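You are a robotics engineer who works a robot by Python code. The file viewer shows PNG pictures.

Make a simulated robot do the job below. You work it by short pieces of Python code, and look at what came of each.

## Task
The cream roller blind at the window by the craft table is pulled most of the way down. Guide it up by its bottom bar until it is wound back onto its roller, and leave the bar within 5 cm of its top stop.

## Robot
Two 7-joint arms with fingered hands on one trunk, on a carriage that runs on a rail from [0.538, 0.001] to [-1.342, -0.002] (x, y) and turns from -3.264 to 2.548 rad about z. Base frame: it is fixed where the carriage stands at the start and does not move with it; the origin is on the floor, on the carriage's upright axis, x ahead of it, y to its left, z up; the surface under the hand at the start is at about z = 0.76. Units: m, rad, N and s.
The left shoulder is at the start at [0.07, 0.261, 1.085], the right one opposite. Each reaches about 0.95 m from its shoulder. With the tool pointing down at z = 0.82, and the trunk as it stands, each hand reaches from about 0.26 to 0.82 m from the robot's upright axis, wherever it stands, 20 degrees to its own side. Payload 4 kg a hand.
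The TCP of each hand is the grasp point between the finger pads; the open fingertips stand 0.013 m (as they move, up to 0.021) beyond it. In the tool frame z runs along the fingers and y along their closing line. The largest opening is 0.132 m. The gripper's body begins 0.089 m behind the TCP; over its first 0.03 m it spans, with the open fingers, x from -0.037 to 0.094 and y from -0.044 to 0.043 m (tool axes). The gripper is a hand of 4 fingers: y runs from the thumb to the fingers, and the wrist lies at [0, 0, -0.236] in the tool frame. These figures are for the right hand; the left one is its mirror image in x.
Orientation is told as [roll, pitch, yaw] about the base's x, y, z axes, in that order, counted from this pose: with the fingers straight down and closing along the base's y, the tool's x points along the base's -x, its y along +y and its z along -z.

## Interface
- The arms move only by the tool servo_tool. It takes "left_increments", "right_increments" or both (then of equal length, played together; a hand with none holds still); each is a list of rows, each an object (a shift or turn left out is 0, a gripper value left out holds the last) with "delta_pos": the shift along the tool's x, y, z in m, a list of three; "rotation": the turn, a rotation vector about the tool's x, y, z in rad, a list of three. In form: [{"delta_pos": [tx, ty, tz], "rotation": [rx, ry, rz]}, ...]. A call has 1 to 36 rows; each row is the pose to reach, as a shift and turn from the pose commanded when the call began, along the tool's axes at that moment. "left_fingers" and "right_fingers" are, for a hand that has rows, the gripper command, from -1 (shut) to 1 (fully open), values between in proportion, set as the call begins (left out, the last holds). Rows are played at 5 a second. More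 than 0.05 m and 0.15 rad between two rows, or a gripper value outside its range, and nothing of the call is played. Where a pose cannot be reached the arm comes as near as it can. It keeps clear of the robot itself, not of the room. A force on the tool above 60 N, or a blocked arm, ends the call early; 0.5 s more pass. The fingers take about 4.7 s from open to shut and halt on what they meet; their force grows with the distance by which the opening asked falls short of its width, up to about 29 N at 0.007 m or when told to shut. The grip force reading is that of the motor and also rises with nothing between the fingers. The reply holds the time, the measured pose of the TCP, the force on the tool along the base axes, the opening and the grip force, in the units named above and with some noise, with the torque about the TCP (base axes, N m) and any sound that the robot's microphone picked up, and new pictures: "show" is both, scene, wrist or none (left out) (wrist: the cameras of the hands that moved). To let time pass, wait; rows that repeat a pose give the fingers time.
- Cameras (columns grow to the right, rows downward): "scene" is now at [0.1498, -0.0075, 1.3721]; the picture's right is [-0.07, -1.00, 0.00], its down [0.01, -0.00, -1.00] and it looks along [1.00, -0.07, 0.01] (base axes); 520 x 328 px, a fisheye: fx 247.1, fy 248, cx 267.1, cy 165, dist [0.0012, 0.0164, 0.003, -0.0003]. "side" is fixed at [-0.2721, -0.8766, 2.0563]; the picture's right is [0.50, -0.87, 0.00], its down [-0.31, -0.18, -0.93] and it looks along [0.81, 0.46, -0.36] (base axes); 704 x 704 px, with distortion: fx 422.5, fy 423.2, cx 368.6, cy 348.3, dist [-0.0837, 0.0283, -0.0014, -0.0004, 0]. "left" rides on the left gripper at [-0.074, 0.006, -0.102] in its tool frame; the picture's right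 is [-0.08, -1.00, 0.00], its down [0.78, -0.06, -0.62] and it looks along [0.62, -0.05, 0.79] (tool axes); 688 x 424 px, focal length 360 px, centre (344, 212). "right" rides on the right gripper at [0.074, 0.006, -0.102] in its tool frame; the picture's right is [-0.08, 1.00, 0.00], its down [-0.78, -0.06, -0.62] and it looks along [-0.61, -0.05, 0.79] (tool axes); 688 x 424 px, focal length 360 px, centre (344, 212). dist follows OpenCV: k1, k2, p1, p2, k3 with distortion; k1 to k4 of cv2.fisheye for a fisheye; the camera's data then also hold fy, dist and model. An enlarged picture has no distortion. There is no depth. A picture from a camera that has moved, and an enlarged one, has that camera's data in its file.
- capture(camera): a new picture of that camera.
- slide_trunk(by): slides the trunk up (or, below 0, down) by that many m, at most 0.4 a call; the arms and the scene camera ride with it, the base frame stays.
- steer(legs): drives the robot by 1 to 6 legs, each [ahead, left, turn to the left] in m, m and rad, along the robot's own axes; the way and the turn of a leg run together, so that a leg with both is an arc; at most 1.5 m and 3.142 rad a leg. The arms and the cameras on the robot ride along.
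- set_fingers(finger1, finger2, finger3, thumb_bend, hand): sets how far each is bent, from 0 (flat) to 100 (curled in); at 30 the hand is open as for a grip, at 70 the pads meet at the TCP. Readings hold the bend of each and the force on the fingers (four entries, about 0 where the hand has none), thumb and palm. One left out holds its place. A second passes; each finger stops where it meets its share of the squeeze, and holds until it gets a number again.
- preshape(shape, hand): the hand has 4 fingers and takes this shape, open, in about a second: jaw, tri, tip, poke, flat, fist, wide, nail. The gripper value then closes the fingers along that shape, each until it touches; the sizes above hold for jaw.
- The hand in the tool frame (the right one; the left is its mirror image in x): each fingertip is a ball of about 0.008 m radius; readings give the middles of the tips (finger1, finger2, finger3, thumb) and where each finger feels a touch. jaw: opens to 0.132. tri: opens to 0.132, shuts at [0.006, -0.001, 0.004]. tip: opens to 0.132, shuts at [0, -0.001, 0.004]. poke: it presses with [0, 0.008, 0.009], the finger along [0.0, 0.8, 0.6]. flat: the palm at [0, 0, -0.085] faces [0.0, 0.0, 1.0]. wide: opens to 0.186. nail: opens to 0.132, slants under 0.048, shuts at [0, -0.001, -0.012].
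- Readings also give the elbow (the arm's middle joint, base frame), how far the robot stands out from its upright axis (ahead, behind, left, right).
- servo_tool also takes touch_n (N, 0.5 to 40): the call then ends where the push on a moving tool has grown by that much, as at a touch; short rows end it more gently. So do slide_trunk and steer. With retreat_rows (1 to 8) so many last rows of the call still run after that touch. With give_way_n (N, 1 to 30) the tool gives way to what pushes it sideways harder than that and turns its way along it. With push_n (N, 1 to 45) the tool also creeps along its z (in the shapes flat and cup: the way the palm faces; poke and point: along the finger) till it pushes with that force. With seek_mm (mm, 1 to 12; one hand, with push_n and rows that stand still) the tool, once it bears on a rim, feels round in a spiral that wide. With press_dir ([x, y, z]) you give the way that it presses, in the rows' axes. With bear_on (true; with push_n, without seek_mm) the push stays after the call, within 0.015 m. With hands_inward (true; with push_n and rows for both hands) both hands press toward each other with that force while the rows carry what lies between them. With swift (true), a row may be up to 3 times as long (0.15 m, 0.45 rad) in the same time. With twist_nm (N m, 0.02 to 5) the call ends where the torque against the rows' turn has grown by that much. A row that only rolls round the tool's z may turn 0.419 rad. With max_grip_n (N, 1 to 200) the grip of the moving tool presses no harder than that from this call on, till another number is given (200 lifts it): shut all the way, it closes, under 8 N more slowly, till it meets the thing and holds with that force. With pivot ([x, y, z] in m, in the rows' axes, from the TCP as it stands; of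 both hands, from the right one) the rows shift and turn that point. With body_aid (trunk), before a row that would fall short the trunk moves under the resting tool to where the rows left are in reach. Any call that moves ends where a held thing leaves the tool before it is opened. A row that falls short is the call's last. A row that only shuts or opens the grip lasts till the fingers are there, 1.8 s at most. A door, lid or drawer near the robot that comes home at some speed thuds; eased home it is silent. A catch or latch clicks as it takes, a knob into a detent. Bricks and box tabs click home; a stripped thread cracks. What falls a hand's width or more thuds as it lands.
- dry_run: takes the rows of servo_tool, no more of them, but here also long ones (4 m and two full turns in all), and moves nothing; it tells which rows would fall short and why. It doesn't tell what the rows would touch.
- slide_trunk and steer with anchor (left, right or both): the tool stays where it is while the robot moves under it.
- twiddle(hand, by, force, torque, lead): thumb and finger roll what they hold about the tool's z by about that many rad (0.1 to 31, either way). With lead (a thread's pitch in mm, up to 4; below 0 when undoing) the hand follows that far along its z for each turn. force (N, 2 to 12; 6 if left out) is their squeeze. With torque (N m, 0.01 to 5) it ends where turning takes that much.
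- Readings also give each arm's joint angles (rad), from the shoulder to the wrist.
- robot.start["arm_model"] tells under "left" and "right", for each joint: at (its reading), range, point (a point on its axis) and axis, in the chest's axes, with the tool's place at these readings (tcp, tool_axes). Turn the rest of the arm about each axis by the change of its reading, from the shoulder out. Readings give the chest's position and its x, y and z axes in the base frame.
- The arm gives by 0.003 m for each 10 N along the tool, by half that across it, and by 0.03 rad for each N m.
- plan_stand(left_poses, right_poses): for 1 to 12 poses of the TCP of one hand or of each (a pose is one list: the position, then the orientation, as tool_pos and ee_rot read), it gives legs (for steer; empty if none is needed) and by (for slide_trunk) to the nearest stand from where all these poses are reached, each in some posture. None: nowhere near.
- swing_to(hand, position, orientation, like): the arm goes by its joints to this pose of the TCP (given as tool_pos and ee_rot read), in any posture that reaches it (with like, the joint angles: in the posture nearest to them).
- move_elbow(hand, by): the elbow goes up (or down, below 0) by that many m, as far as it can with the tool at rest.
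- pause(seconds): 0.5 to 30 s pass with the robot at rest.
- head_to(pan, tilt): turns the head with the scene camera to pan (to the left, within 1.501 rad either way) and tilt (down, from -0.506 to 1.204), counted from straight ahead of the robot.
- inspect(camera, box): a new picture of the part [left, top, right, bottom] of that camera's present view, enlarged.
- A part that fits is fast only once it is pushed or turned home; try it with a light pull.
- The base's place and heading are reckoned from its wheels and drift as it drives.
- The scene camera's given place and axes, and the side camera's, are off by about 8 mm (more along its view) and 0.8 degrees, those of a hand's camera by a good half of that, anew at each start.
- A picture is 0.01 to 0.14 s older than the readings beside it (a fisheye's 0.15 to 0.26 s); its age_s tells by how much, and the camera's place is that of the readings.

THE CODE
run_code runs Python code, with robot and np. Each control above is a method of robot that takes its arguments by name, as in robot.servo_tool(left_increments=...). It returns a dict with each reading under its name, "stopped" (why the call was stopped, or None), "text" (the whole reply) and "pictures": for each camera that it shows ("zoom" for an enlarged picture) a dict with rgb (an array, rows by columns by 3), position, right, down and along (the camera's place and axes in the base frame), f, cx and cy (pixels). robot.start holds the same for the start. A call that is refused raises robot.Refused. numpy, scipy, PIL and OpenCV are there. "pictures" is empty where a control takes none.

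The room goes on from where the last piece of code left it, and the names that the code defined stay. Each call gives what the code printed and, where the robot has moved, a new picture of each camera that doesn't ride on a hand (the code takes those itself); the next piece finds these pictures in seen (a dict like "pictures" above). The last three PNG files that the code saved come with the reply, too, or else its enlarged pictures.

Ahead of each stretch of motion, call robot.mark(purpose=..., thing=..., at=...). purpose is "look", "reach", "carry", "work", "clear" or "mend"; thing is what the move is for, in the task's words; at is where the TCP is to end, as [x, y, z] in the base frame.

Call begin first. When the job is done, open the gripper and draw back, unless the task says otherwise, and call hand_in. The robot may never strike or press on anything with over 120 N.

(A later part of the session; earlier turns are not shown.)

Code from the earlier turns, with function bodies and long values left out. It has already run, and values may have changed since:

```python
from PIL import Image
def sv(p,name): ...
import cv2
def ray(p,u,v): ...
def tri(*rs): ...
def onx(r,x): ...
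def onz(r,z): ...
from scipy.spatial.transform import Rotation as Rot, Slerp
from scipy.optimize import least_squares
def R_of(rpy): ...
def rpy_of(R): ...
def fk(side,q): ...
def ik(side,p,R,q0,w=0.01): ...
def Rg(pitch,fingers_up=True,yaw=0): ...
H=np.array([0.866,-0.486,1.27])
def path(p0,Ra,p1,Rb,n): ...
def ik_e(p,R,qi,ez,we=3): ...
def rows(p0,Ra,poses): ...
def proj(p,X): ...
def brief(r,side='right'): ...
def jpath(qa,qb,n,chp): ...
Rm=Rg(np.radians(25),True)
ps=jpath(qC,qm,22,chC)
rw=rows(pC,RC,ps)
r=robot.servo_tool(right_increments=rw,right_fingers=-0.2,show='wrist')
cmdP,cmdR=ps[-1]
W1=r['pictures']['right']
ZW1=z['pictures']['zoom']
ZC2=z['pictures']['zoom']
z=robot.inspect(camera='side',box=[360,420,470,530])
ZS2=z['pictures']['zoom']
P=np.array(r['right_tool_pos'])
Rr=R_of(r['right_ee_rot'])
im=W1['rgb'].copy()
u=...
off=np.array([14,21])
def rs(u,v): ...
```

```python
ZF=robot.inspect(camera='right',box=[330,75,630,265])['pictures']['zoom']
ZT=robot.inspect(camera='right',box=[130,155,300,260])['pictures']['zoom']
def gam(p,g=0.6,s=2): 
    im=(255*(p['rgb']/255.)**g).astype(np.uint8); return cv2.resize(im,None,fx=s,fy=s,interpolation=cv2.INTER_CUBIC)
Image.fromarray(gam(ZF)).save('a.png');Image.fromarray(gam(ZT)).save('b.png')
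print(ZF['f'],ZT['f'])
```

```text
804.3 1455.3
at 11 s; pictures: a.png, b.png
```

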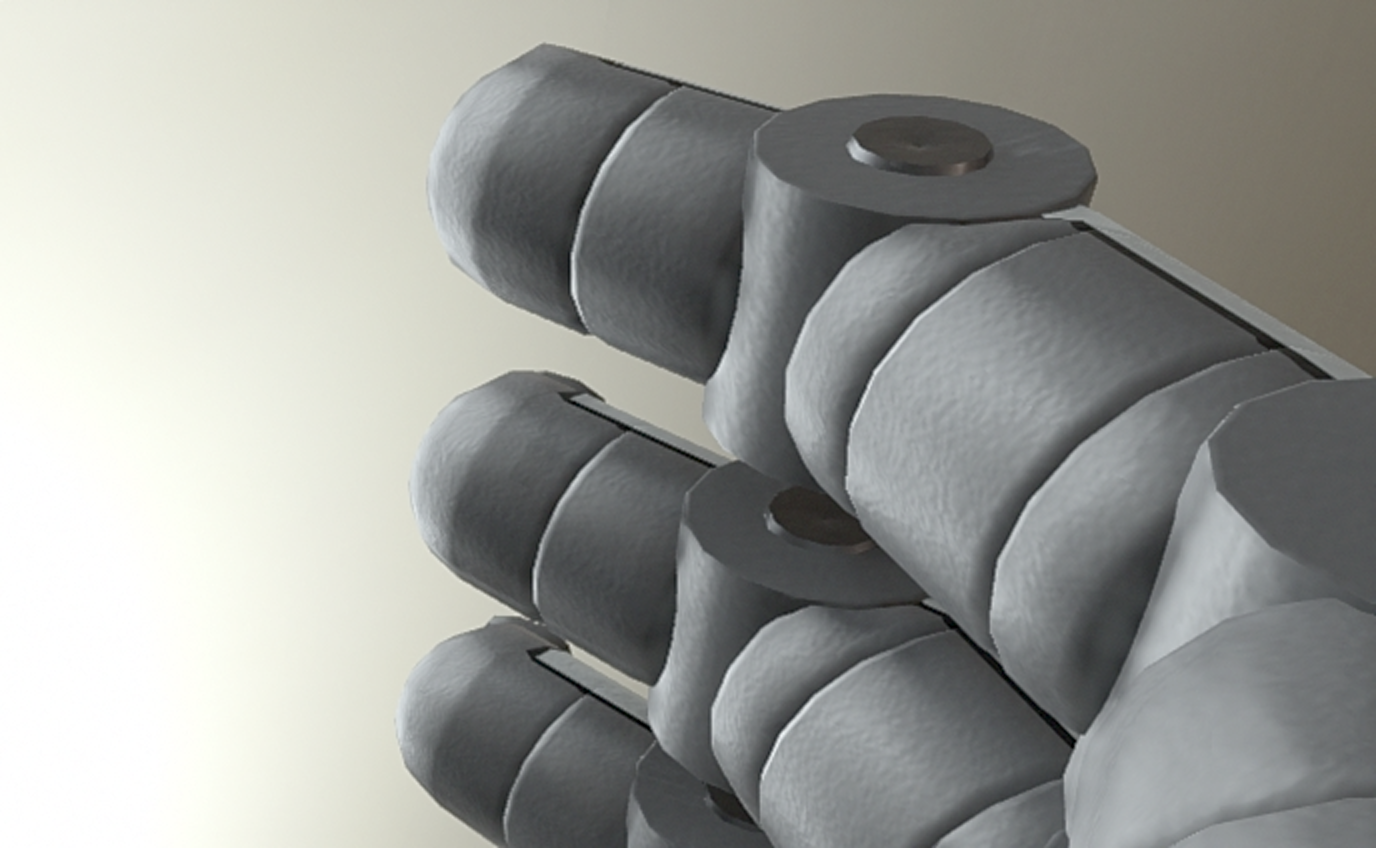

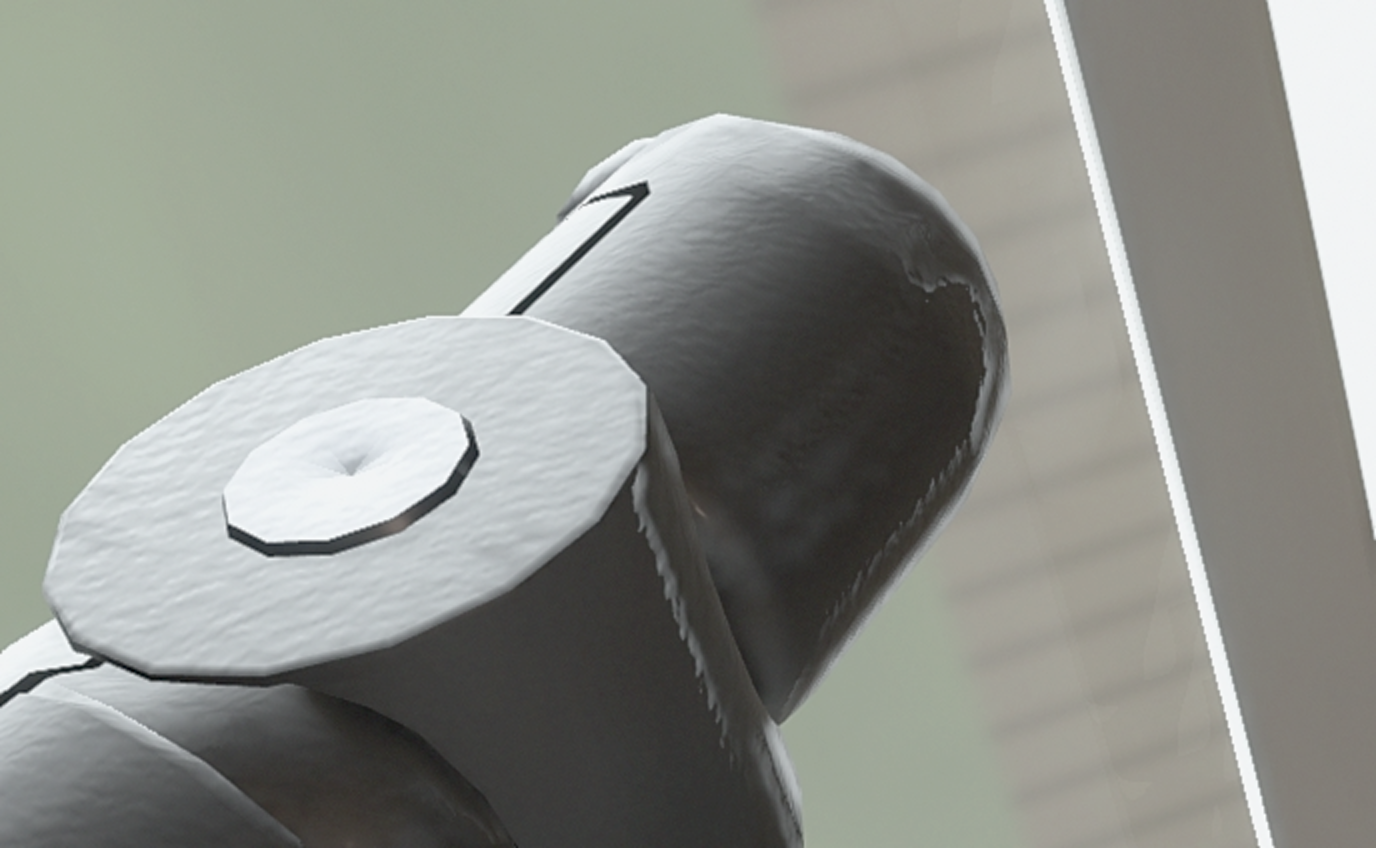

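```python
tips=np.array([[0.023,0.0346,0.005],[0,0.0346,0.005],[-0.023,0.0346,0.005],[0,-0.036,0.004]])
obs=[(ZF,(280,92.5)),(ZF,(262.5,244)),(ZF,(249,361)),(ZT,(392.5,172.5))]
def fix(p,x):
    A=np.c_[p['right'],p['down'],p['along']]; B=A@Rot.from_rotvec(x[3:]).as_matrix()
    q=dict(p); q['position']=np.array(p['position'])+A@x[:3]; q['right'],q['down'],q['along']=B.T; return q
def f(x): return np.r_[np.concatenate([(proj(fix(p,x),P+Rr@t)-uv)/4 for (p,uv),t in zip(obs,tips)]),x[:3]/0.005,x[3:]/0.006]
s=least_squares(f,np.zeros(6)); XW=s.x; print(XW,s.fun)
Wc=fix(ZW1,XW)
print('footL',tri(ray(Wc,288,18),rs(459,103)))
print('footR',tri(ray(Wc,360,330),rs(547,129)))
print('mid',tri(ray(Wc,362,205),rs(485,137)))
```

```text
[ 0.0039 -0.0007  0.0102 -0.0003  0.0013 -0.0036] [-0.1996 -0.3265 -0.1433 -0.3919 -0.1498 -0.037   0.3356  0.4416  0.7786
 -0.1345  2.0422 -0.0516  0.2211 -0.6079]
footL (array([ 0.8884, -0.4537,  1.2777]), [8.926362281149898e-05, 8.926362281156866e-05])
footR (array([ 0.8888, -0.5033,  1.2774]), [0.00023057671625708776, 0.00023057671625714856])
mid (array([ 0.8639, -0.478 ,  1.2783]), [0.0002015895720332347, 0.00020158957203329395])
at 11 s; pictures: none, as the robot has not moved
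```

```python
H=np.array([0.864,-0.478,1.278])
robot.mark(purpose='reach',thing='handle on the bottom bar of the roller blind',at=list(map(float,H)))
r=robot.steer(legs=[[0.15,0,0]]); brief(r)
P=np.array(r['right_tool_pos']); Rr=R_of(r['right_ee_rot'])
W2=robot.capture(camera='right')['pictures']['right']; sv(W2,'a.png')
u=proj(fix(W2,XW),H); print(u)
ZW2=robot.inspect(camera='right',box=[int(u[0]-130),max(0,int(u[1]-90)),int(u[0]+130),int(u[1]+80)])['pictures']['zoom']
im=gam(ZW2)
for X in (H,[0.8884,-0.4537,1.2777],[0.8888,-0.5033,1.2774]):
    u=proj(fix(ZW2,XW),X)*2; print(u); cv2.circle(im,(int(u[0]),int(u[1])),5,(255,0,0),-1)
Image.fromarray(im).save('b.png')
ZS3=robot.inspect(camera='side',box=[395,415,475,495])['pictures']['zoom']; im=ZS3['rgb'].copy()
for t in tips:
    u=proj(ZS3,P+Rr@t)+off*ZS3['f']/ZS2['f']; print(u); cv2.circle(im,(int(u[0]),int(u[1])),3,(255,0,0),-1)
Image.fromarray(im).save('c.png')
```

```text
stopped None t 12.9
  right tool_pos [0.8128, -0.4838, 1.2595]
  right ee_rot [2.005, 0.001, -1.569]
  right force [0.1, 0.5, -0.5]
  right torque [0.05, -0.03, 0.0]
  right finger_gap 0.0531
  right grip_force 0.1
  right finger forces [0.0, 0.0, 0.0, 0.0, 0.0, 0.0]
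  right joint angles [1.681, 2.211, -1.494, 2.438, -0.846, -0.353, 2.435]
  right elbow [0.29, -0.5767, 1.0663]
  base [0.4173, -0.0002, -0.001] chest [0.4187, 0.0009, 1.0878] [-0.564, 0.376]
[319.3241 115.2748]
[689.7082 450.301 ]
[551.7954  94.6892]
[625.6894 601.3477]
[263.2347 265.5974]
[321.4579 283.3666]
[380.6193 301.422 ]
[340.9779 389.7032]
at 13 s; pictures: scene, side, a.png, b.png, c.png
```

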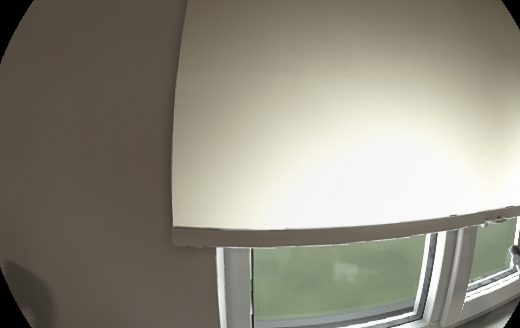

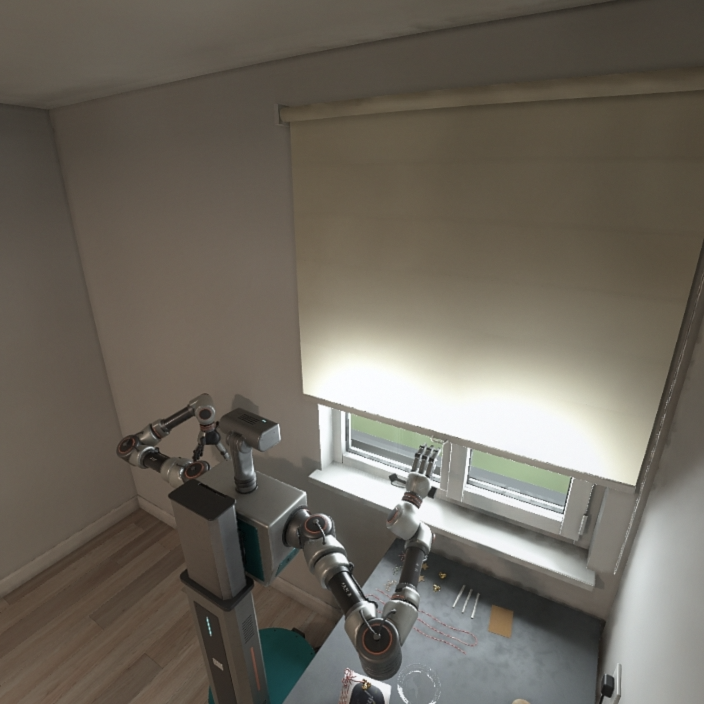

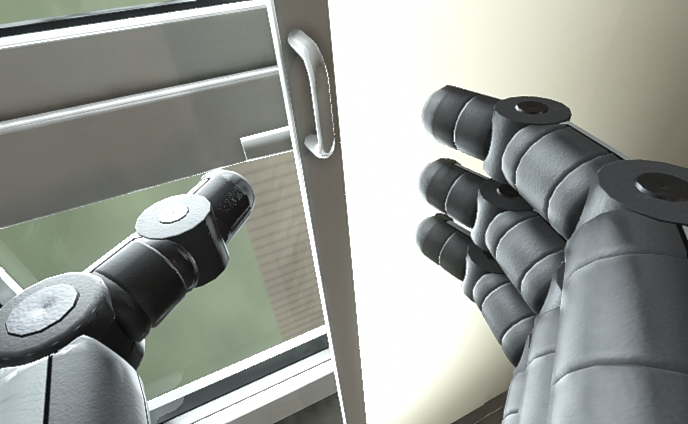

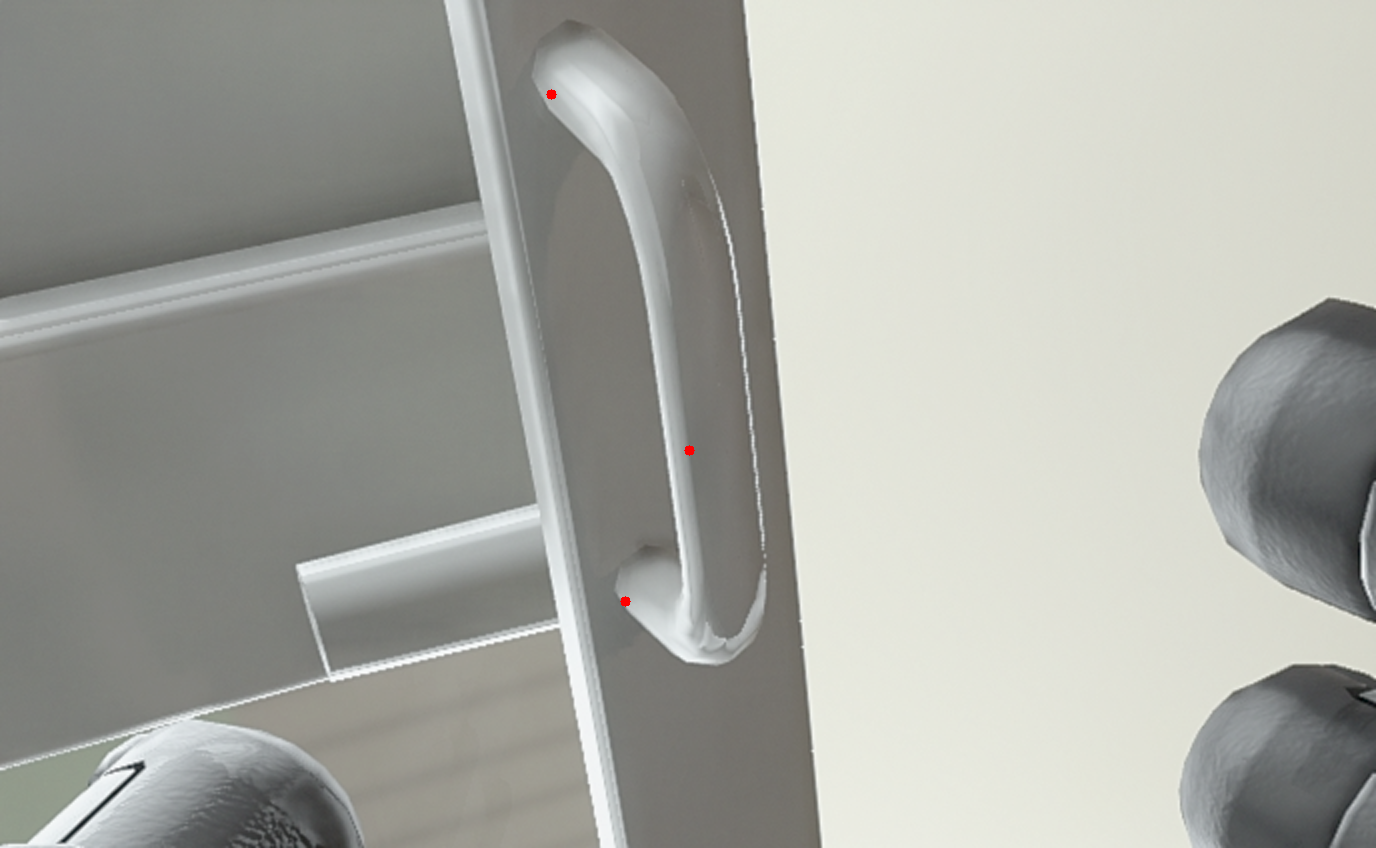

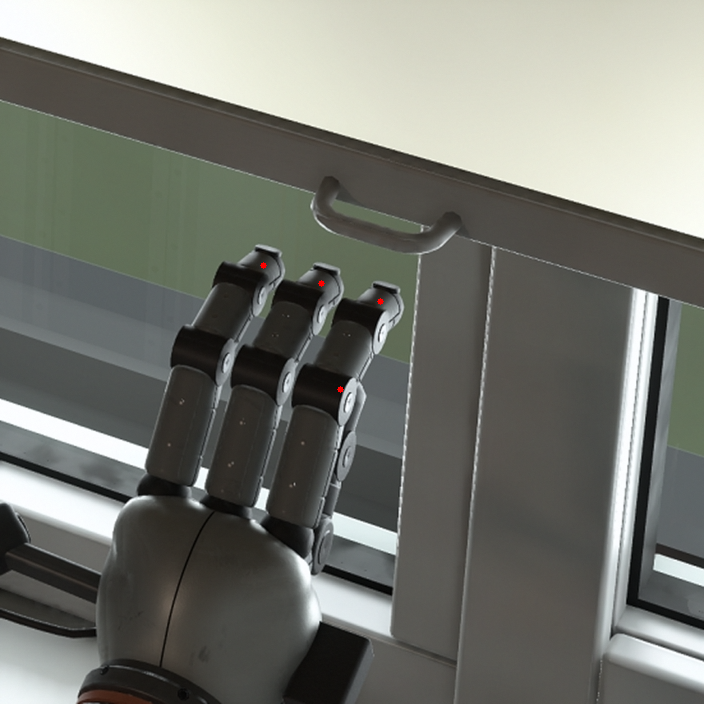

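```python
Wc2=fix(ZW2,XW)
o3=off*ZS3['f']/ZS2['f']+np.array([-1,1])
def rs3(u,v): return ray(ZS3,u-o3[0],v-o3[1])
fL=tri(ray(Wc2,577/2,68/2),rs3(331,185)); fR=tri(ray(Wc2,652/2,584/2),rs3(452,220)); print(fL,fR)
print('wrist only',tri(ray(Wc2,577/2,68/2),ray(Wc,288,18)),tri(ray(Wc2,652/2,584/2),ray(Wc,360,330)))
def ony(r,y):
    o,d=r; return o+d*(y-o[1])/d[1]
# front tube as a line along y: intersect in x-z
def xz(r1,r2):
    (o1,d1),(o2,d2)=r1,r2; t=np.linalg.solve(np.c_[d1[[0,2]],-d2[[0,2]]],(o2-o1)[[0,2]]); return (o1+t[0]*d1)
print('tube',xz(ray(Wc2,710/2,430/2),rs3(367,232)))
print('tube dia',82/2/ZW2['f']*((H-Wc2['position'])@Wc2['along']))
print('bar bottom',onx(ray(Wc2,545/2,400/2),fL[0][0]),'top',onx(ray(Wc2,780/2,400/2),fL[0][0]))
print('cmd',cmdP+[0.1503,0.001,0],'meas',P)
def gpose(h,pd,offs=np.array([0,-0.001,0.005])):
    R=Rg(np.radians(pd),True); return h-R@offs,R
ps=[gpose(H,25)]+[gpose(H+[0,0,dz],25+17*min(1,dz/0.5)) for dz in np.linspace(0,0.63,22)[1:]]
print(robot.dry_run(right_increments=rows(P,Rm,ps))['text'])
q=np.array(r['right_joint angles']); chF=np.array([0.4185,0.0005,1.0865])
for i,(p,R_) in enumerate(ps):
    q,e,er=ik('right',p-chF,R_,q)
    if i%3==0: print(p,q.round(2),round(e,4),fk('right',q)[2][3]+chF)
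```

```text
(array([ 0.8882, -0.4532,  1.2795]), [0.0014731544960772873, 0.0014731544960770806]) (array([ 0.8885, -0.5031,  1.2797]), [0.0013033189464907596, 0.0013033189464909764])
wrist only (array([ 0.8818, -0.4517,  1.2774]), [0.0014975247592395647, 0.001497524759239329]) (array([ 0.8865, -0.5017,  1.2785]), [0.0015075206827806938, 0.0015075206827803924])
tube [ 0.863  -0.4763  1.2797]
tube dia 0.007070330426004176
bar bottom [ 0.8882 -0.4801  1.2723] top [ 0.8882 -0.4858  1.2966]
cmd [ 0.8133 -0.485   1.26  ] meas [ 0.8128 -0.4838  1.2595]
right hand would fall short: row 22 (row 22: the arm is stretched; short by 0.008 m and 0.0 rad; the last pose is in reach with the trunk moved by 0.1 m; with body_aid the robot looks for a place from which the rows are in reach)
right fingertips at the last pose, as now bent (base frame): [[0.842, -0.456, 1.934], [0.842, -0.479, 1.934], [0.842, -0.502, 1.934], [0.888, -0.479, 1.881]]
[ 0.859  -0.478   1.2768] [ 1.53  2.04 -1.38  2.39 -0.7  -0.48  2.3 ] 0.0 [ 0.3461 -0.606   1.0982]
[ 0.8591 -0.478   1.3665] [ 1.35  1.99 -0.99  2.33 -0.38 -0.47  2.14] 0.0 [ 0.3685 -0.6118  1.1311]
[ 0.8592 -0.478   1.4563] [ 1.05  1.96 -0.54  2.21 -0.14 -0.46  2.03] 0.0 [ 0.3923 -0.6114  1.1727]
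[ 0.8593 -0.478   1.546 ] [ 0.71  2.03 -0.12  2.02 -0.05 -0.4   2.07] 0.0 [ 0.4064 -0.5963  1.2289]
[ 0.8594 -0.478   1.6358] [ 0.47  2.14  0.15  1.78 -0.   -0.31  2.14] 0.0 [ 0.4232 -0.5719  1.2829]
[ 0.8595 -0.478   1.7255] [ 0.27  2.26  0.35  1.49  0.04 -0.19  2.17] 0.0 [ 0.4511 -0.5411  1.3308]
[ 0.8596 -0.478   1.8154] [0.1  2.44 0.45 1.1  0.15 0.   2.17] 0.0 [ 0.4886 -0.4917  1.3804]
[ 0.8596 -0.478   1.9054] [-0.26  2.57  1.19  0.4  -0.81  0.44  2.67] 0.0248 [ 0.5844 -0.4391  1.4007]
at 13 s; pictures: scene, side
```

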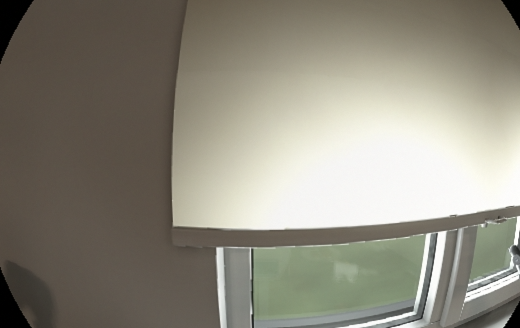

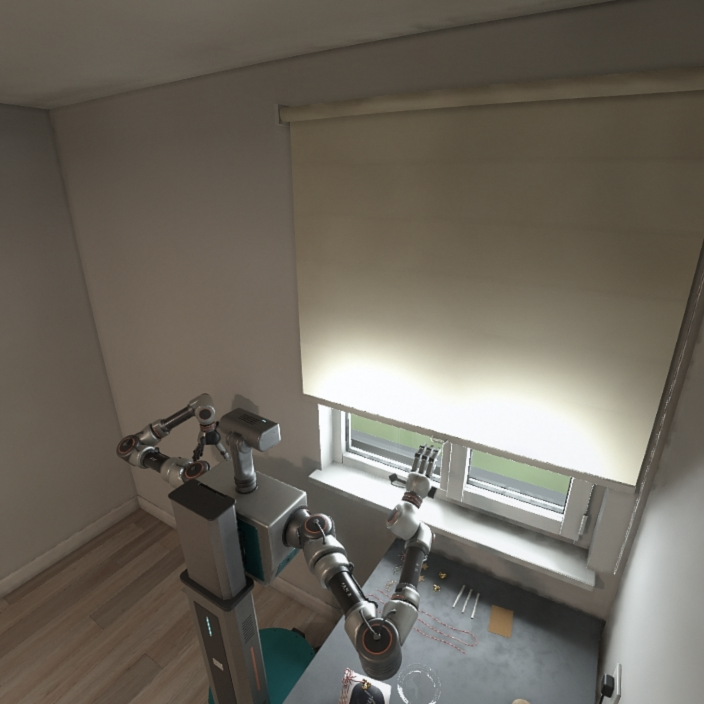

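```python
H=np.array([0.863,-0.4778,1.279])
pg,Rg25=gpose(H,25)
robot.mark(purpose='reach',thing='handle on the bottom bar of the roller blind',at=list(map(float,pg)))
ss=[0.12,0.32,0.55,0.76,0.92,1.0]
r=robot.servo_tool(right_increments=rows(P,Rm,[(P+(pg-P)*s,Rm) for s in ss]),right_fingers=-0.62,show='wrist'); brief(r); print(r['right_fingertips'])
ZW3=robot.inspect(camera='right',box=[200,90,500,290])['pictures']['zoom']; Image.fromarray(gam(ZW3,0.8,1)).save('a.png')
ZS4=robot.inspect(camera='side',box=[405,410,465,470])['pictures']['zoom']; Image.fromarray(gam(ZS4,0.7,1)).save('b.png')
ZC4=robot.inspect(camera='scene',box=[475,195,520,255])['pictures']['zoom']; Image.fromarray(gam(ZC4,0.7,1)).save('c.png')
```

```text
stopped None t 14.4
  right tool_pos [0.8581, -0.477, 1.2766]
  right ee_rot [2.003, 0.0, -1.569]
  right force [0.3, 0.7, 0.0]
  right torque [-0.02, 0.05, 0.02]
  right finger_gap 0.0245
  right grip_force 0.1
  right finger forces [0.0, 0.0, 0.0, 0.0, 0.0, 0.0]
  right joint angles [1.522, 2.049, -1.368, 2.391, -0.7, -0.478, 2.311]
  right elbow [0.3437, -0.6046, 1.0972]
  base [0.4175, -0.0002, -0.001] chest [0.4192, 0.0013, 1.0869] [-0.564, 0.376]
[[0.023, 0.0217, 0.0056], [0.0, 0.0209, 0.0046], [-0.0228, 0.0214, 0.0051], [0.0, -0.0212, 0.0036]]
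at 14 s; pictures: scene, side, a.png, b.png, c.png
```

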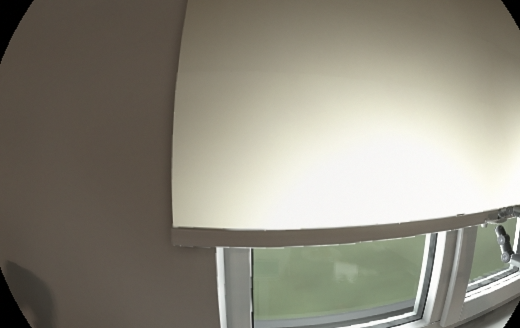

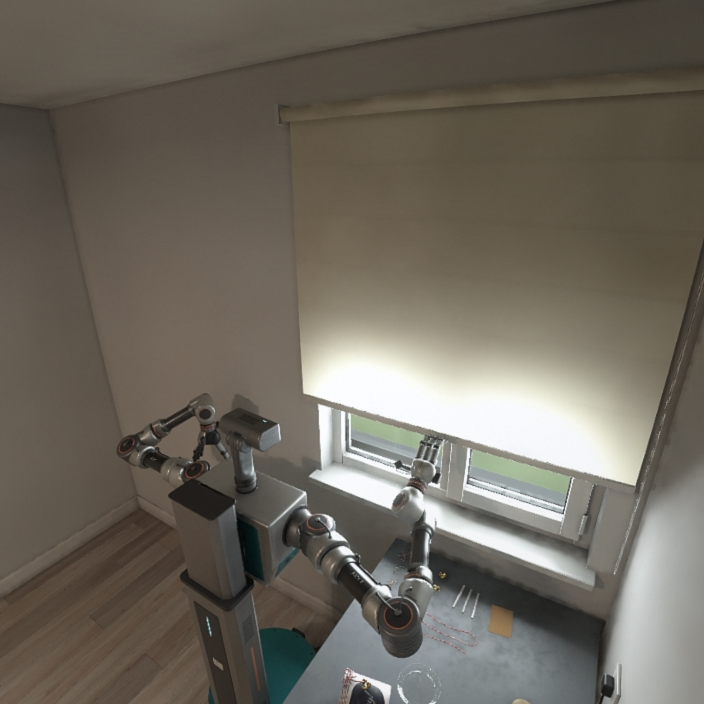

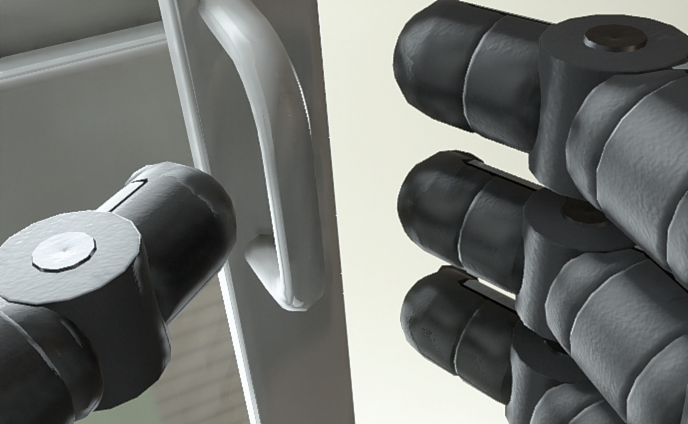

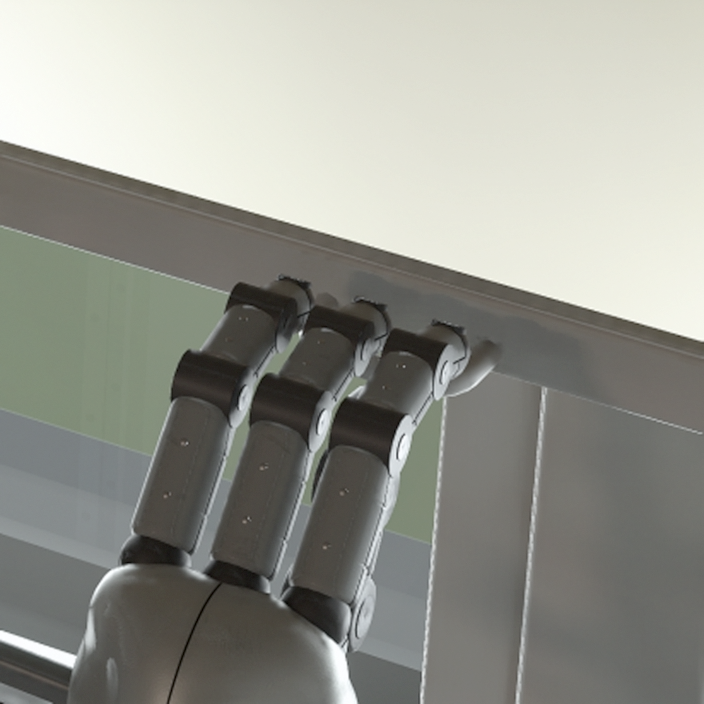

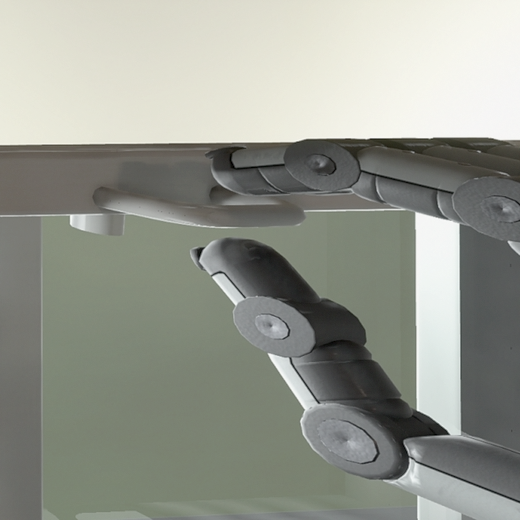

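```python
r=robot.servo_tool(right_increments=[{'delta_pos':[0,-0.0005,0.0012]}]*5,right_fingers=-1); brief(r); print(r['text'])
def look(r,box=[200,90,500,290]):
    Z=robot.inspect(camera='right',box=box)['pictures']['zoom']; Image.fromarray(gam(Z,0.8,1)).save('a.png'); return Z
ZW4=look(r)
ZC4=robot.inspect(camera='scene',box=[475,195,520,255])['pictures']['zoom']; Image.fromarray(gam(ZC4,0.7,1)).save('c.png')
```

```text
stopped None t 16.5
  right tool_pos [0.861, -0.4773, 1.2783]
  right ee_rot [2.005, 0.002, -1.571]
  right force [0.0, -1.7, 0.1]
  right torque [0.01, 0.0, 0.02]
  right finger_gap 0.0024
  right grip_force 7.5
  right finger forces [2.6, 4.7, 3.4, 0.1, 10.8, 0.1]
  right joint angles [1.518, 2.046, -1.365, 2.391, -0.695, -0.483, 2.306]
  right elbow [0.347, -0.6031, 1.1001]
  base [0.4175, -0.0002, -0.001] chest [0.4193, 0.0008, 1.0869] [-0.564, 0.376]
time_s: 16.5
left_tool_pos: [0.6712, 0.4191, 1.0002]
left_ee_rot: [0.0, 0.004, 0.299]
left_force: [0.6, -0.3, -1.0]
left_mean force: [0.15, -0.01, 0.0]
left_torque: [-0.01, 0.01, -0.01]
left_finger_gap: 0.1318
left_grip_force: 0.1
left_shape: jaw
left_bend: [30.0, 30.0, 30.0, 30.0]
left_finger forces: [0.0, 0.0, 0.1, 0.0, 0.0, 0.0]
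left_fingertips: [[-0.023, 0.0742, 0.0044], [0.0005, 0.0735, 0.0049], [0.023, 0.0738, 0.0055], [0.0, -0.0756, 0.0035]]
left_joint angles: [1.918, 1.71, -1.349, 2.321, -1.194, 2.011, -0.581]
left_elbow: [0.4682, 0.6355, 1.0855]
right_tool_pos: [0.861, -0.4773, 1.2783]
right_ee_rot: [2.005, 0.002, -1.571]
right_force: [0.0, -1.7, 0.1]
right_mean force: [0.6, -0.13, -0.12]
right_torque: [0.01, 0.0, 0.02]
right_finger_gap: 0.0024
right_grip_force: 7.5
right_shape: jaw
right_bend: [72.0, 70.0, 72.0, 69.0]
right_finger forces: [2.6, 4.7, 3.4, 0.1, 10.8, 0.1]
right_fingertips: [[0.0224, 0.0042, 0.0035], [-0.0005, 0.0078, 0.0048], [-0.0234, 0.0047, 0.0036], [0.0002, -0.0099, 0.002]]
right_touch: [[0.019, 0.0004, 0.0106], [-0.001, 0.0025, 0.0076], [-0.0202, 0.001, 0.0082], [0.0002, -0.0042, 0.0067]]
right_joint angles: [1.518, 2.046, -1.365, 2.391, -0.695, -0.483, 2.306]
right_elbow: [0.347, -0.6031, 1.1001]
right joints allow a turn about the tool's z of: [1.571, -6.109]
trunk travel left (down, up): [-0.564, 0.376]
robot x, y, heading: [0.4175, -0.0002, -0.001]
stands out: [0.46, 1.972, 0.705, 0.675]
chest position: [0.4193, 0.0008, 1.0869]
chest axes: [[1.0, -0.0015, -0.0002], [0.0015, 1.0, 0.0005], [0.0002, -0.0005, 1.0]]
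head pan, tilt: [-0.075, -0.012]
at 17 s; pictures: scene, side, a.png, c.png
```

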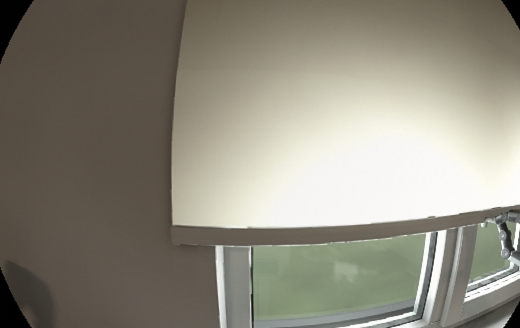

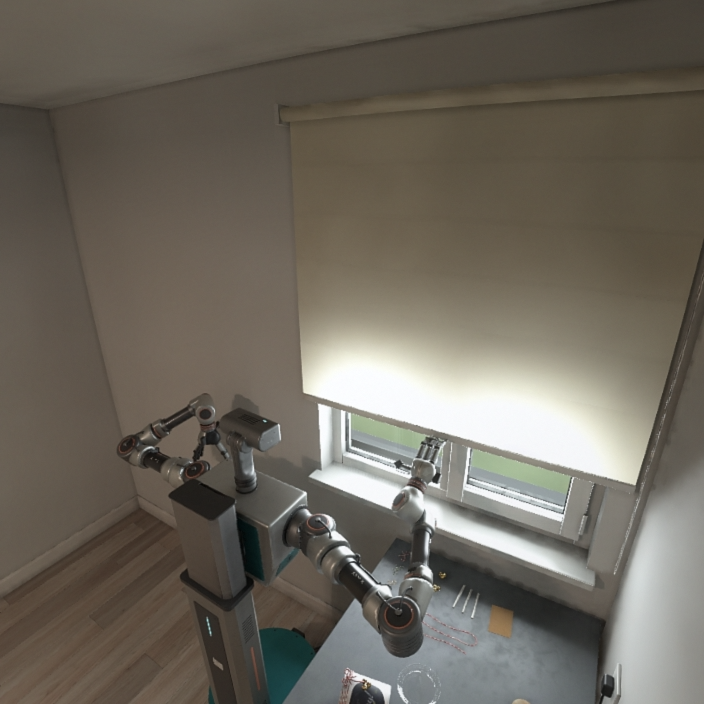

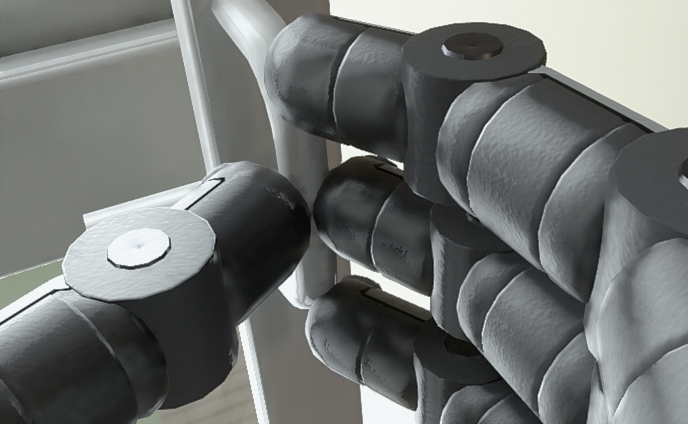

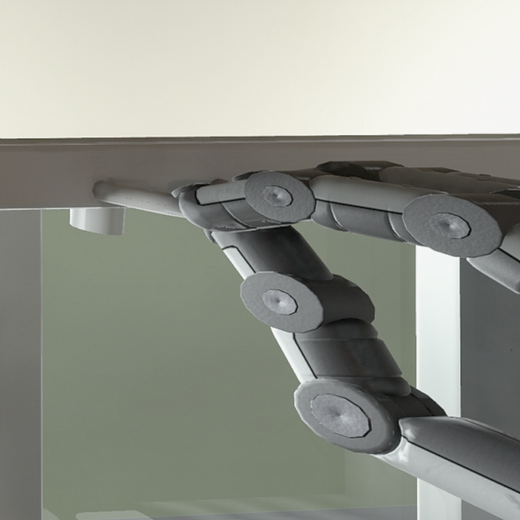

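```python
robot.mark(purpose='work',thing='bottom bar of the roller blind, guided up to its roller',at=[0.861,-0.478,2.23])
P=np.array([0.8604,-0.4773,1.278])
r=robot.servo_tool(right_increments=rows(P,Rm,[(P+[0.0007*min(1,dz/0.02),0,dz],Rm) for dz in (0.005,0.01,0.015,0.02,0.025,0.03)]),touch_n=15); brief(r)
print(r.get('right_touch'),r['right_fingertips'],r.get('sound'))
ZW5=look(r)
ZC4=robot.inspect(camera='scene',box=[475,180,520,240])['pictures']['zoom']; Image.fromarray(gam(ZC4,0.7,1)).save('c.png')
```

```text
stopped None t 18.1
  right tool_pos [0.8596, -0.4787, 1.3081]
  right ee_rot [2.004, 0.001, -1.571]
  right force [-1.0, 0.3, -2.1]
  right torque [0.01, 0.0, -0.04]
  right finger_gap 0.0037
  right grip_force 5.2
  right finger forces [0.0, 2.1, 0.8, 0.0, 3.9, 0.0]
  right joint angles [1.45, 2.035, -1.222, 2.379, -0.55, -0.464, 2.232]
  right elbow [0.3497, -0.6074, 1.1165]
  base [0.4175, -0.0002, -0.001] chest [0.4188, 0.0012, 1.0869] [-0.564, 0.376]
[None, [0.0002, 0.0029, 0.0085], [-0.0198, 0.001, 0.0089], [-0.0003, -0.0045, 0.0069]] [[0.0224, 0.0051, 0.0041], [-0.0005, 0.0078, 0.0048], [-0.0234, 0.0054, 0.0043], [-0.0006, -0.012, 0.0027]] None
at 18 s; pictures: scene, side, a.png, c.png
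```

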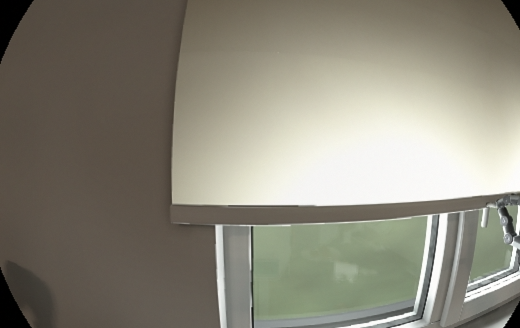

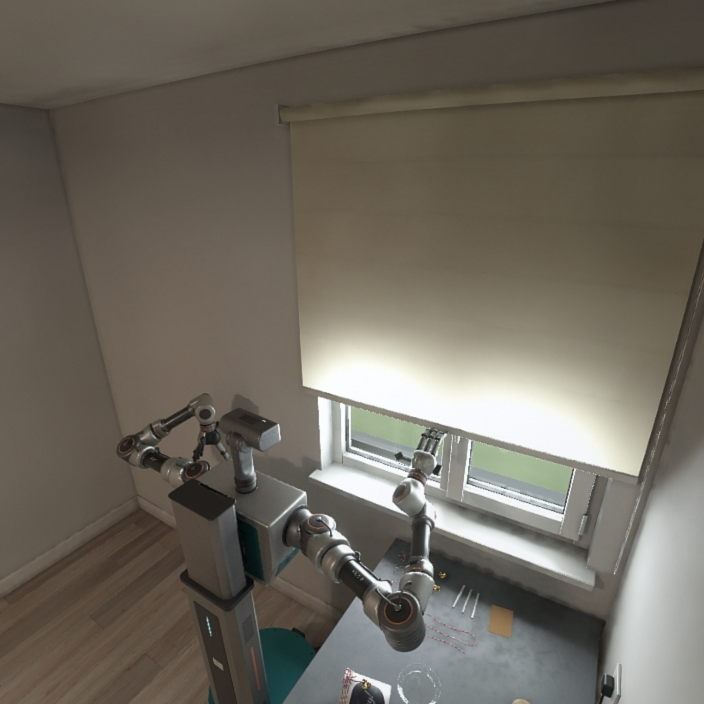

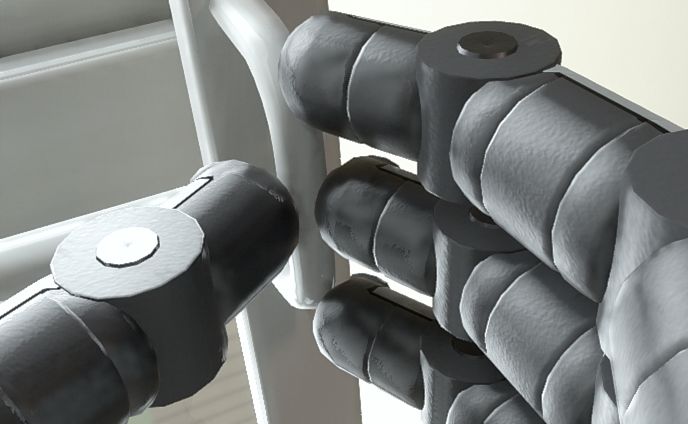

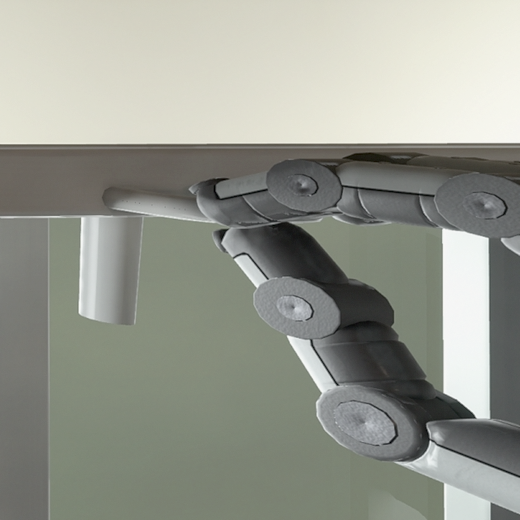

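```python
P=np.array([0.861,-0.4775,1.308])
dzs=[0.008,0.024,0.046,0.07,0.094,0.112,0.12]
r=robot.servo_tool(right_increments=rows(P,Rm,[(P+[0.004*min(1,dz/0.07),0,dz],Rm) for dz in dzs]),right_fingers=-1); brief(r)
print(r.get('right_touch'),r['right_fingertips'],r.get('sound'))
ZW5=look(r)
u=proj(robot.capture(camera='scene')['pictures']['scene'],r['right_tool_pos']); print(u)
ZC4=robot.inspect(camera='scene',box=[475,int(u[1]-25),520,int(u[1]+35)])['pictures']['zoom']; Image.fromarray(gam(ZC4,0.7,1)).save('c.png')
```

```text
stopped None t 20.0
  right tool_pos [0.8607, -0.4789, 1.4299]
  right ee_rot [2.007, 0.002, -1.571]
  right force [-6.6, -1.3, -1.5]
  right torque [0.01, -0.04, -0.08]
  right finger_gap 0.0041
  right grip_force 4.6
  right finger forces [0.7, 3.8, 2.5, 0.0, 4.6, 0.0]
  right joint angles [1.04, 2.056, -0.586, 2.25, -0.089, -0.412, 2.053]
  right elbow [0.3646, -0.5965, 1.1888]
  base [0.4175, -0.0002, -0.001] chest [0.4182, 0.0016, 1.0875] [-0.564, 0.376]
[[0.0205, 0.0009, 0.0079], [-0.0001, 0.0035, 0.0072], [-0.0207, 0.0018, 0.0075], [0.0, -0.0042, 0.0054]] [[0.0232, 0.0059, 0.0046], [0.0, 0.0084, 0.005], [-0.0234, 0.0054, 0.0043], [-0.0006, -0.012, 0.0027]] None
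[501.544  137.8081]
at 20 s; pictures: scene, side, a.png, c.png
```

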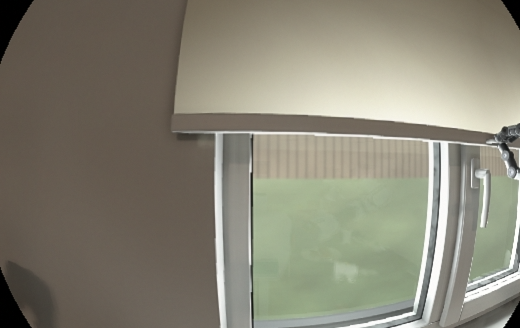

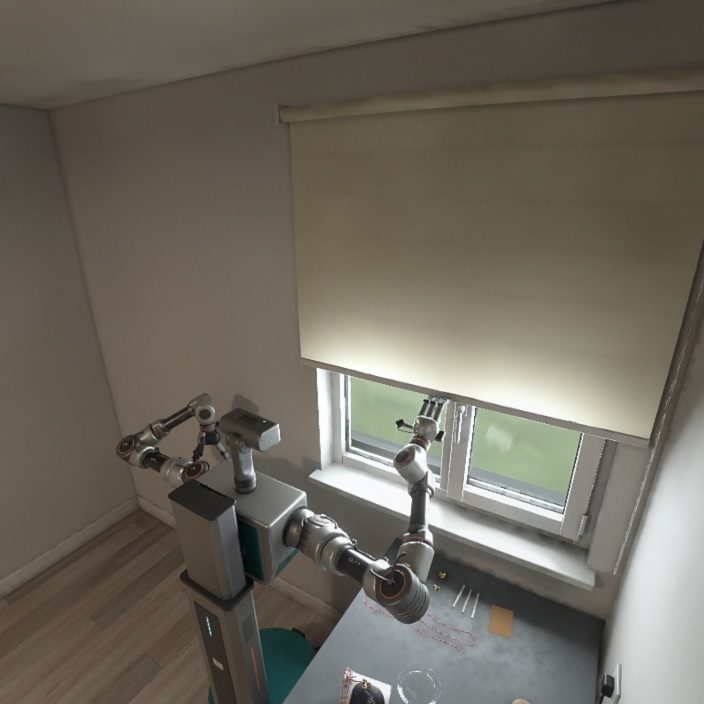

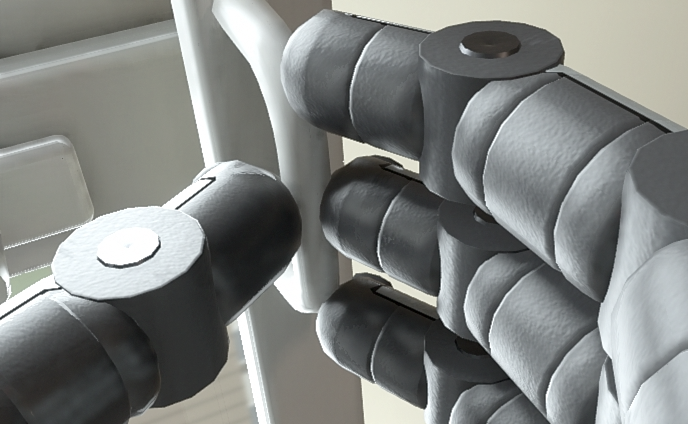

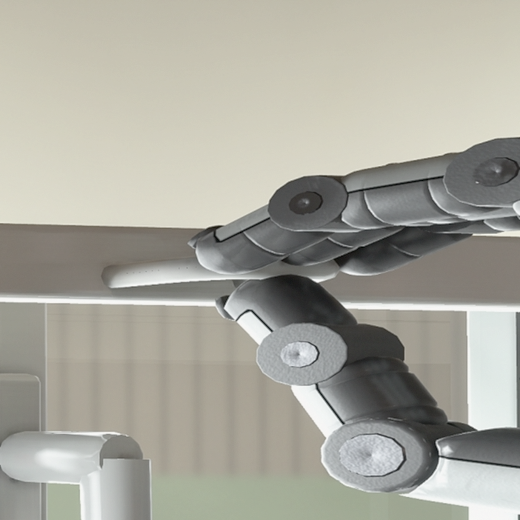

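```python
r=robot.slide_trunk(by=0.372); brief(r)
print(r.get('right_touch'),r['right_fingertips'],r.get('sound'))
ZW5=look(r)
```

```text
stopped None t 25.1
  right tool_pos [0.8606, -0.4776, 1.8004]
  right ee_rot [2.007, 0.002, -1.571]
  right force [-5.9, -0.8, -1.2]
  right torque [0.01, -0.03, -0.02]
  right finger_gap 0.0026
  right grip_force 5.2
  right finger forces [0.5, 3.2, 1.2, 0.0, 5.2, 0.1]
  right joint angles [1.035, 2.061, -0.583, 2.248, -0.098, -0.408, 2.066]
  right elbow [0.3622, -0.5995, 1.5623]
  base [0.4175, -0.0002, -0.001] chest [0.4183, 0.0007, 1.4585] [-0.936, 0.004]
[[0.0198, -0.0002, 0.0086], [-0.0004, 0.0025, 0.0065], [-0.0201, 0.0012, 0.0074], [-0.0001, -0.0045, 0.0072]] [[0.023, 0.0051, 0.0036], [0.0, 0.0081, 0.0052], [-0.0236, 0.007, 0.0045], [-0.0005, -0.0126, 0.0035]] None
at 25 s; pictures: scene, side, a.png
```

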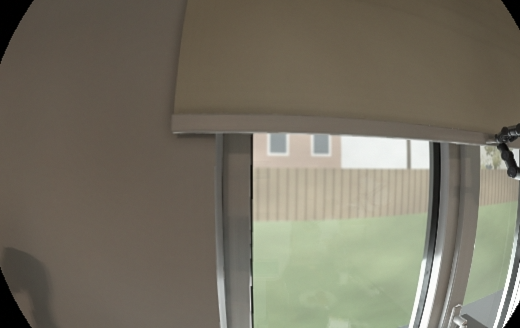

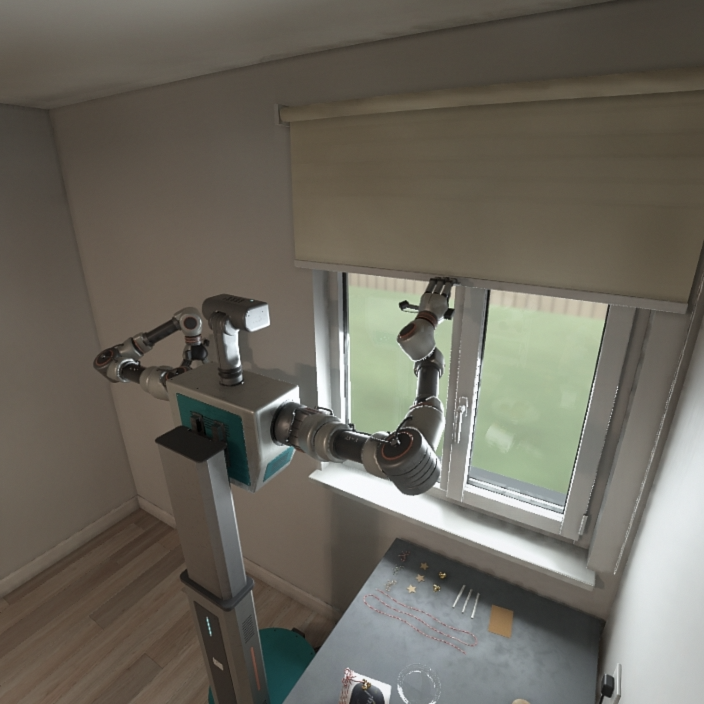

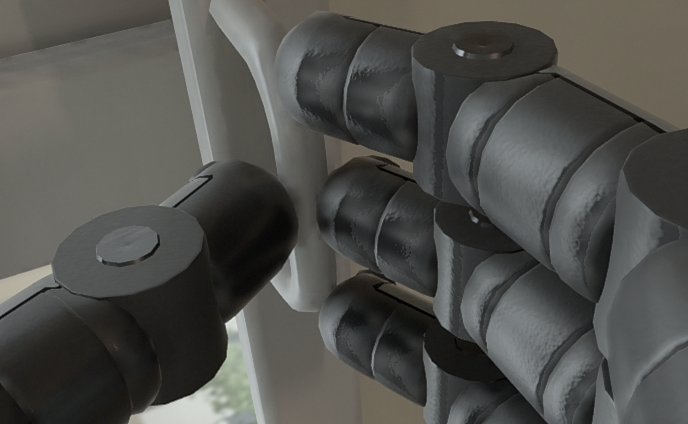

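```python
ZS5=robot.inspect(camera='side',box=[250,80,480,310])['pictures']['zoom']; Image.fromarray(gam(ZS5,0.7,1)).save('b.png')
tubeT=np.array([0,-0.001,0.0075])
P=np.array([0.865,-0.4775,1.800]); h0=P+Rm@tubeT
def lp(dz): return gpose(h0+[0,0,dz],25+17*min(1,dz/0.33),tubeT)
ps=[lp(dz) for dz in np.linspace(0,0.46,24)[1:]]
print(robot.dry_run(right_increments=rows(P,Rm,ps))['text'])
q=np.array(r['right_joint angles']); chF=np.array([0.4185,0.0005,1.4585])
for i,(p,R_) in enumerate(ps):
    q,e,er=ik('right',p-chF,R_,q)
    if i%2==0: print(p,q.round(2),round(e,4),fk('right',q)[2][3]+chF)
```

```text
every row is in reach
right fingertips at the last pose, as now bent (base frame): [[0.866, -0.456, 2.264], [0.865, -0.479, 2.267], [0.866, -0.502, 2.266], [0.877, -0.478, 2.251]]
[ 0.865  -0.4775  1.8199] [ 0.97  2.05 -0.5   2.21 -0.08 -0.41  2.06] 0.0 [ 0.3718 -0.5972  1.5716]
[ 0.8651 -0.4775  1.8596] [ 0.86  2.07 -0.34  2.13 -0.04 -0.39  2.07] 0.0 [ 0.3811 -0.5934  1.5905]
[ 0.8652 -0.4775  1.8994] [ 0.74  2.08 -0.19  2.05 -0.01 -0.37  2.08] 0.0 [ 0.3905 -0.5879  1.6101]
[ 0.8653 -0.4775  1.9391] [ 0.64  2.11 -0.06  1.95  0.   -0.34  2.11] 0.0 [ 0.4006 -0.5811  1.6297]
[ 0.8655 -0.4775  1.9789] [ 0.53  2.14  0.06  1.85  0.01 -0.31  2.13] 0.0 [ 0.412 -0.573  1.649]
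[ 0.8656 -0.4775  2.0186] [ 0.44  2.18  0.17  1.74  0.02 -0.28  2.15] 0.0 [ 0.425  -0.5638  1.6677]
[ 0.8657 -0.4775  2.0584] [ 0.34  2.21  0.27  1.61  0.02 -0.24  2.16] 0.0 [ 0.4401 -0.5534  1.6858]
[ 0.8659 -0.4775  2.0982] [ 0.24  2.26  0.37  1.48  0.03 -0.19  2.17] 0.0 [ 0.4577 -0.5414  1.7033]
[ 0.866  -0.4775  2.138 ] [ 0.16  2.32  0.45  1.32  0.05 -0.13  2.18] 0.0 [ 0.4757 -0.5251  1.7224]
[ 0.866  -0.4775  2.178 ] [ 0.09  2.41  0.47  1.13  0.12 -0.03  2.18] 0.0 [ 0.4903 -0.4984  1.747 ]
[ 0.866  -0.4775  2.218 ] [0.01 2.53 0.44 0.9  0.21 0.11 2.19] 0.0 [ 0.5131 -0.465   1.7706]
[ 0.866  -0.4775  2.258 ] [-0.27  2.57  1.17  0.4  -0.79  0.44  2.66] 0.0105 [ 0.5878 -0.4392  1.7716]
at 25 s; pictures: scene, side, b.png
```

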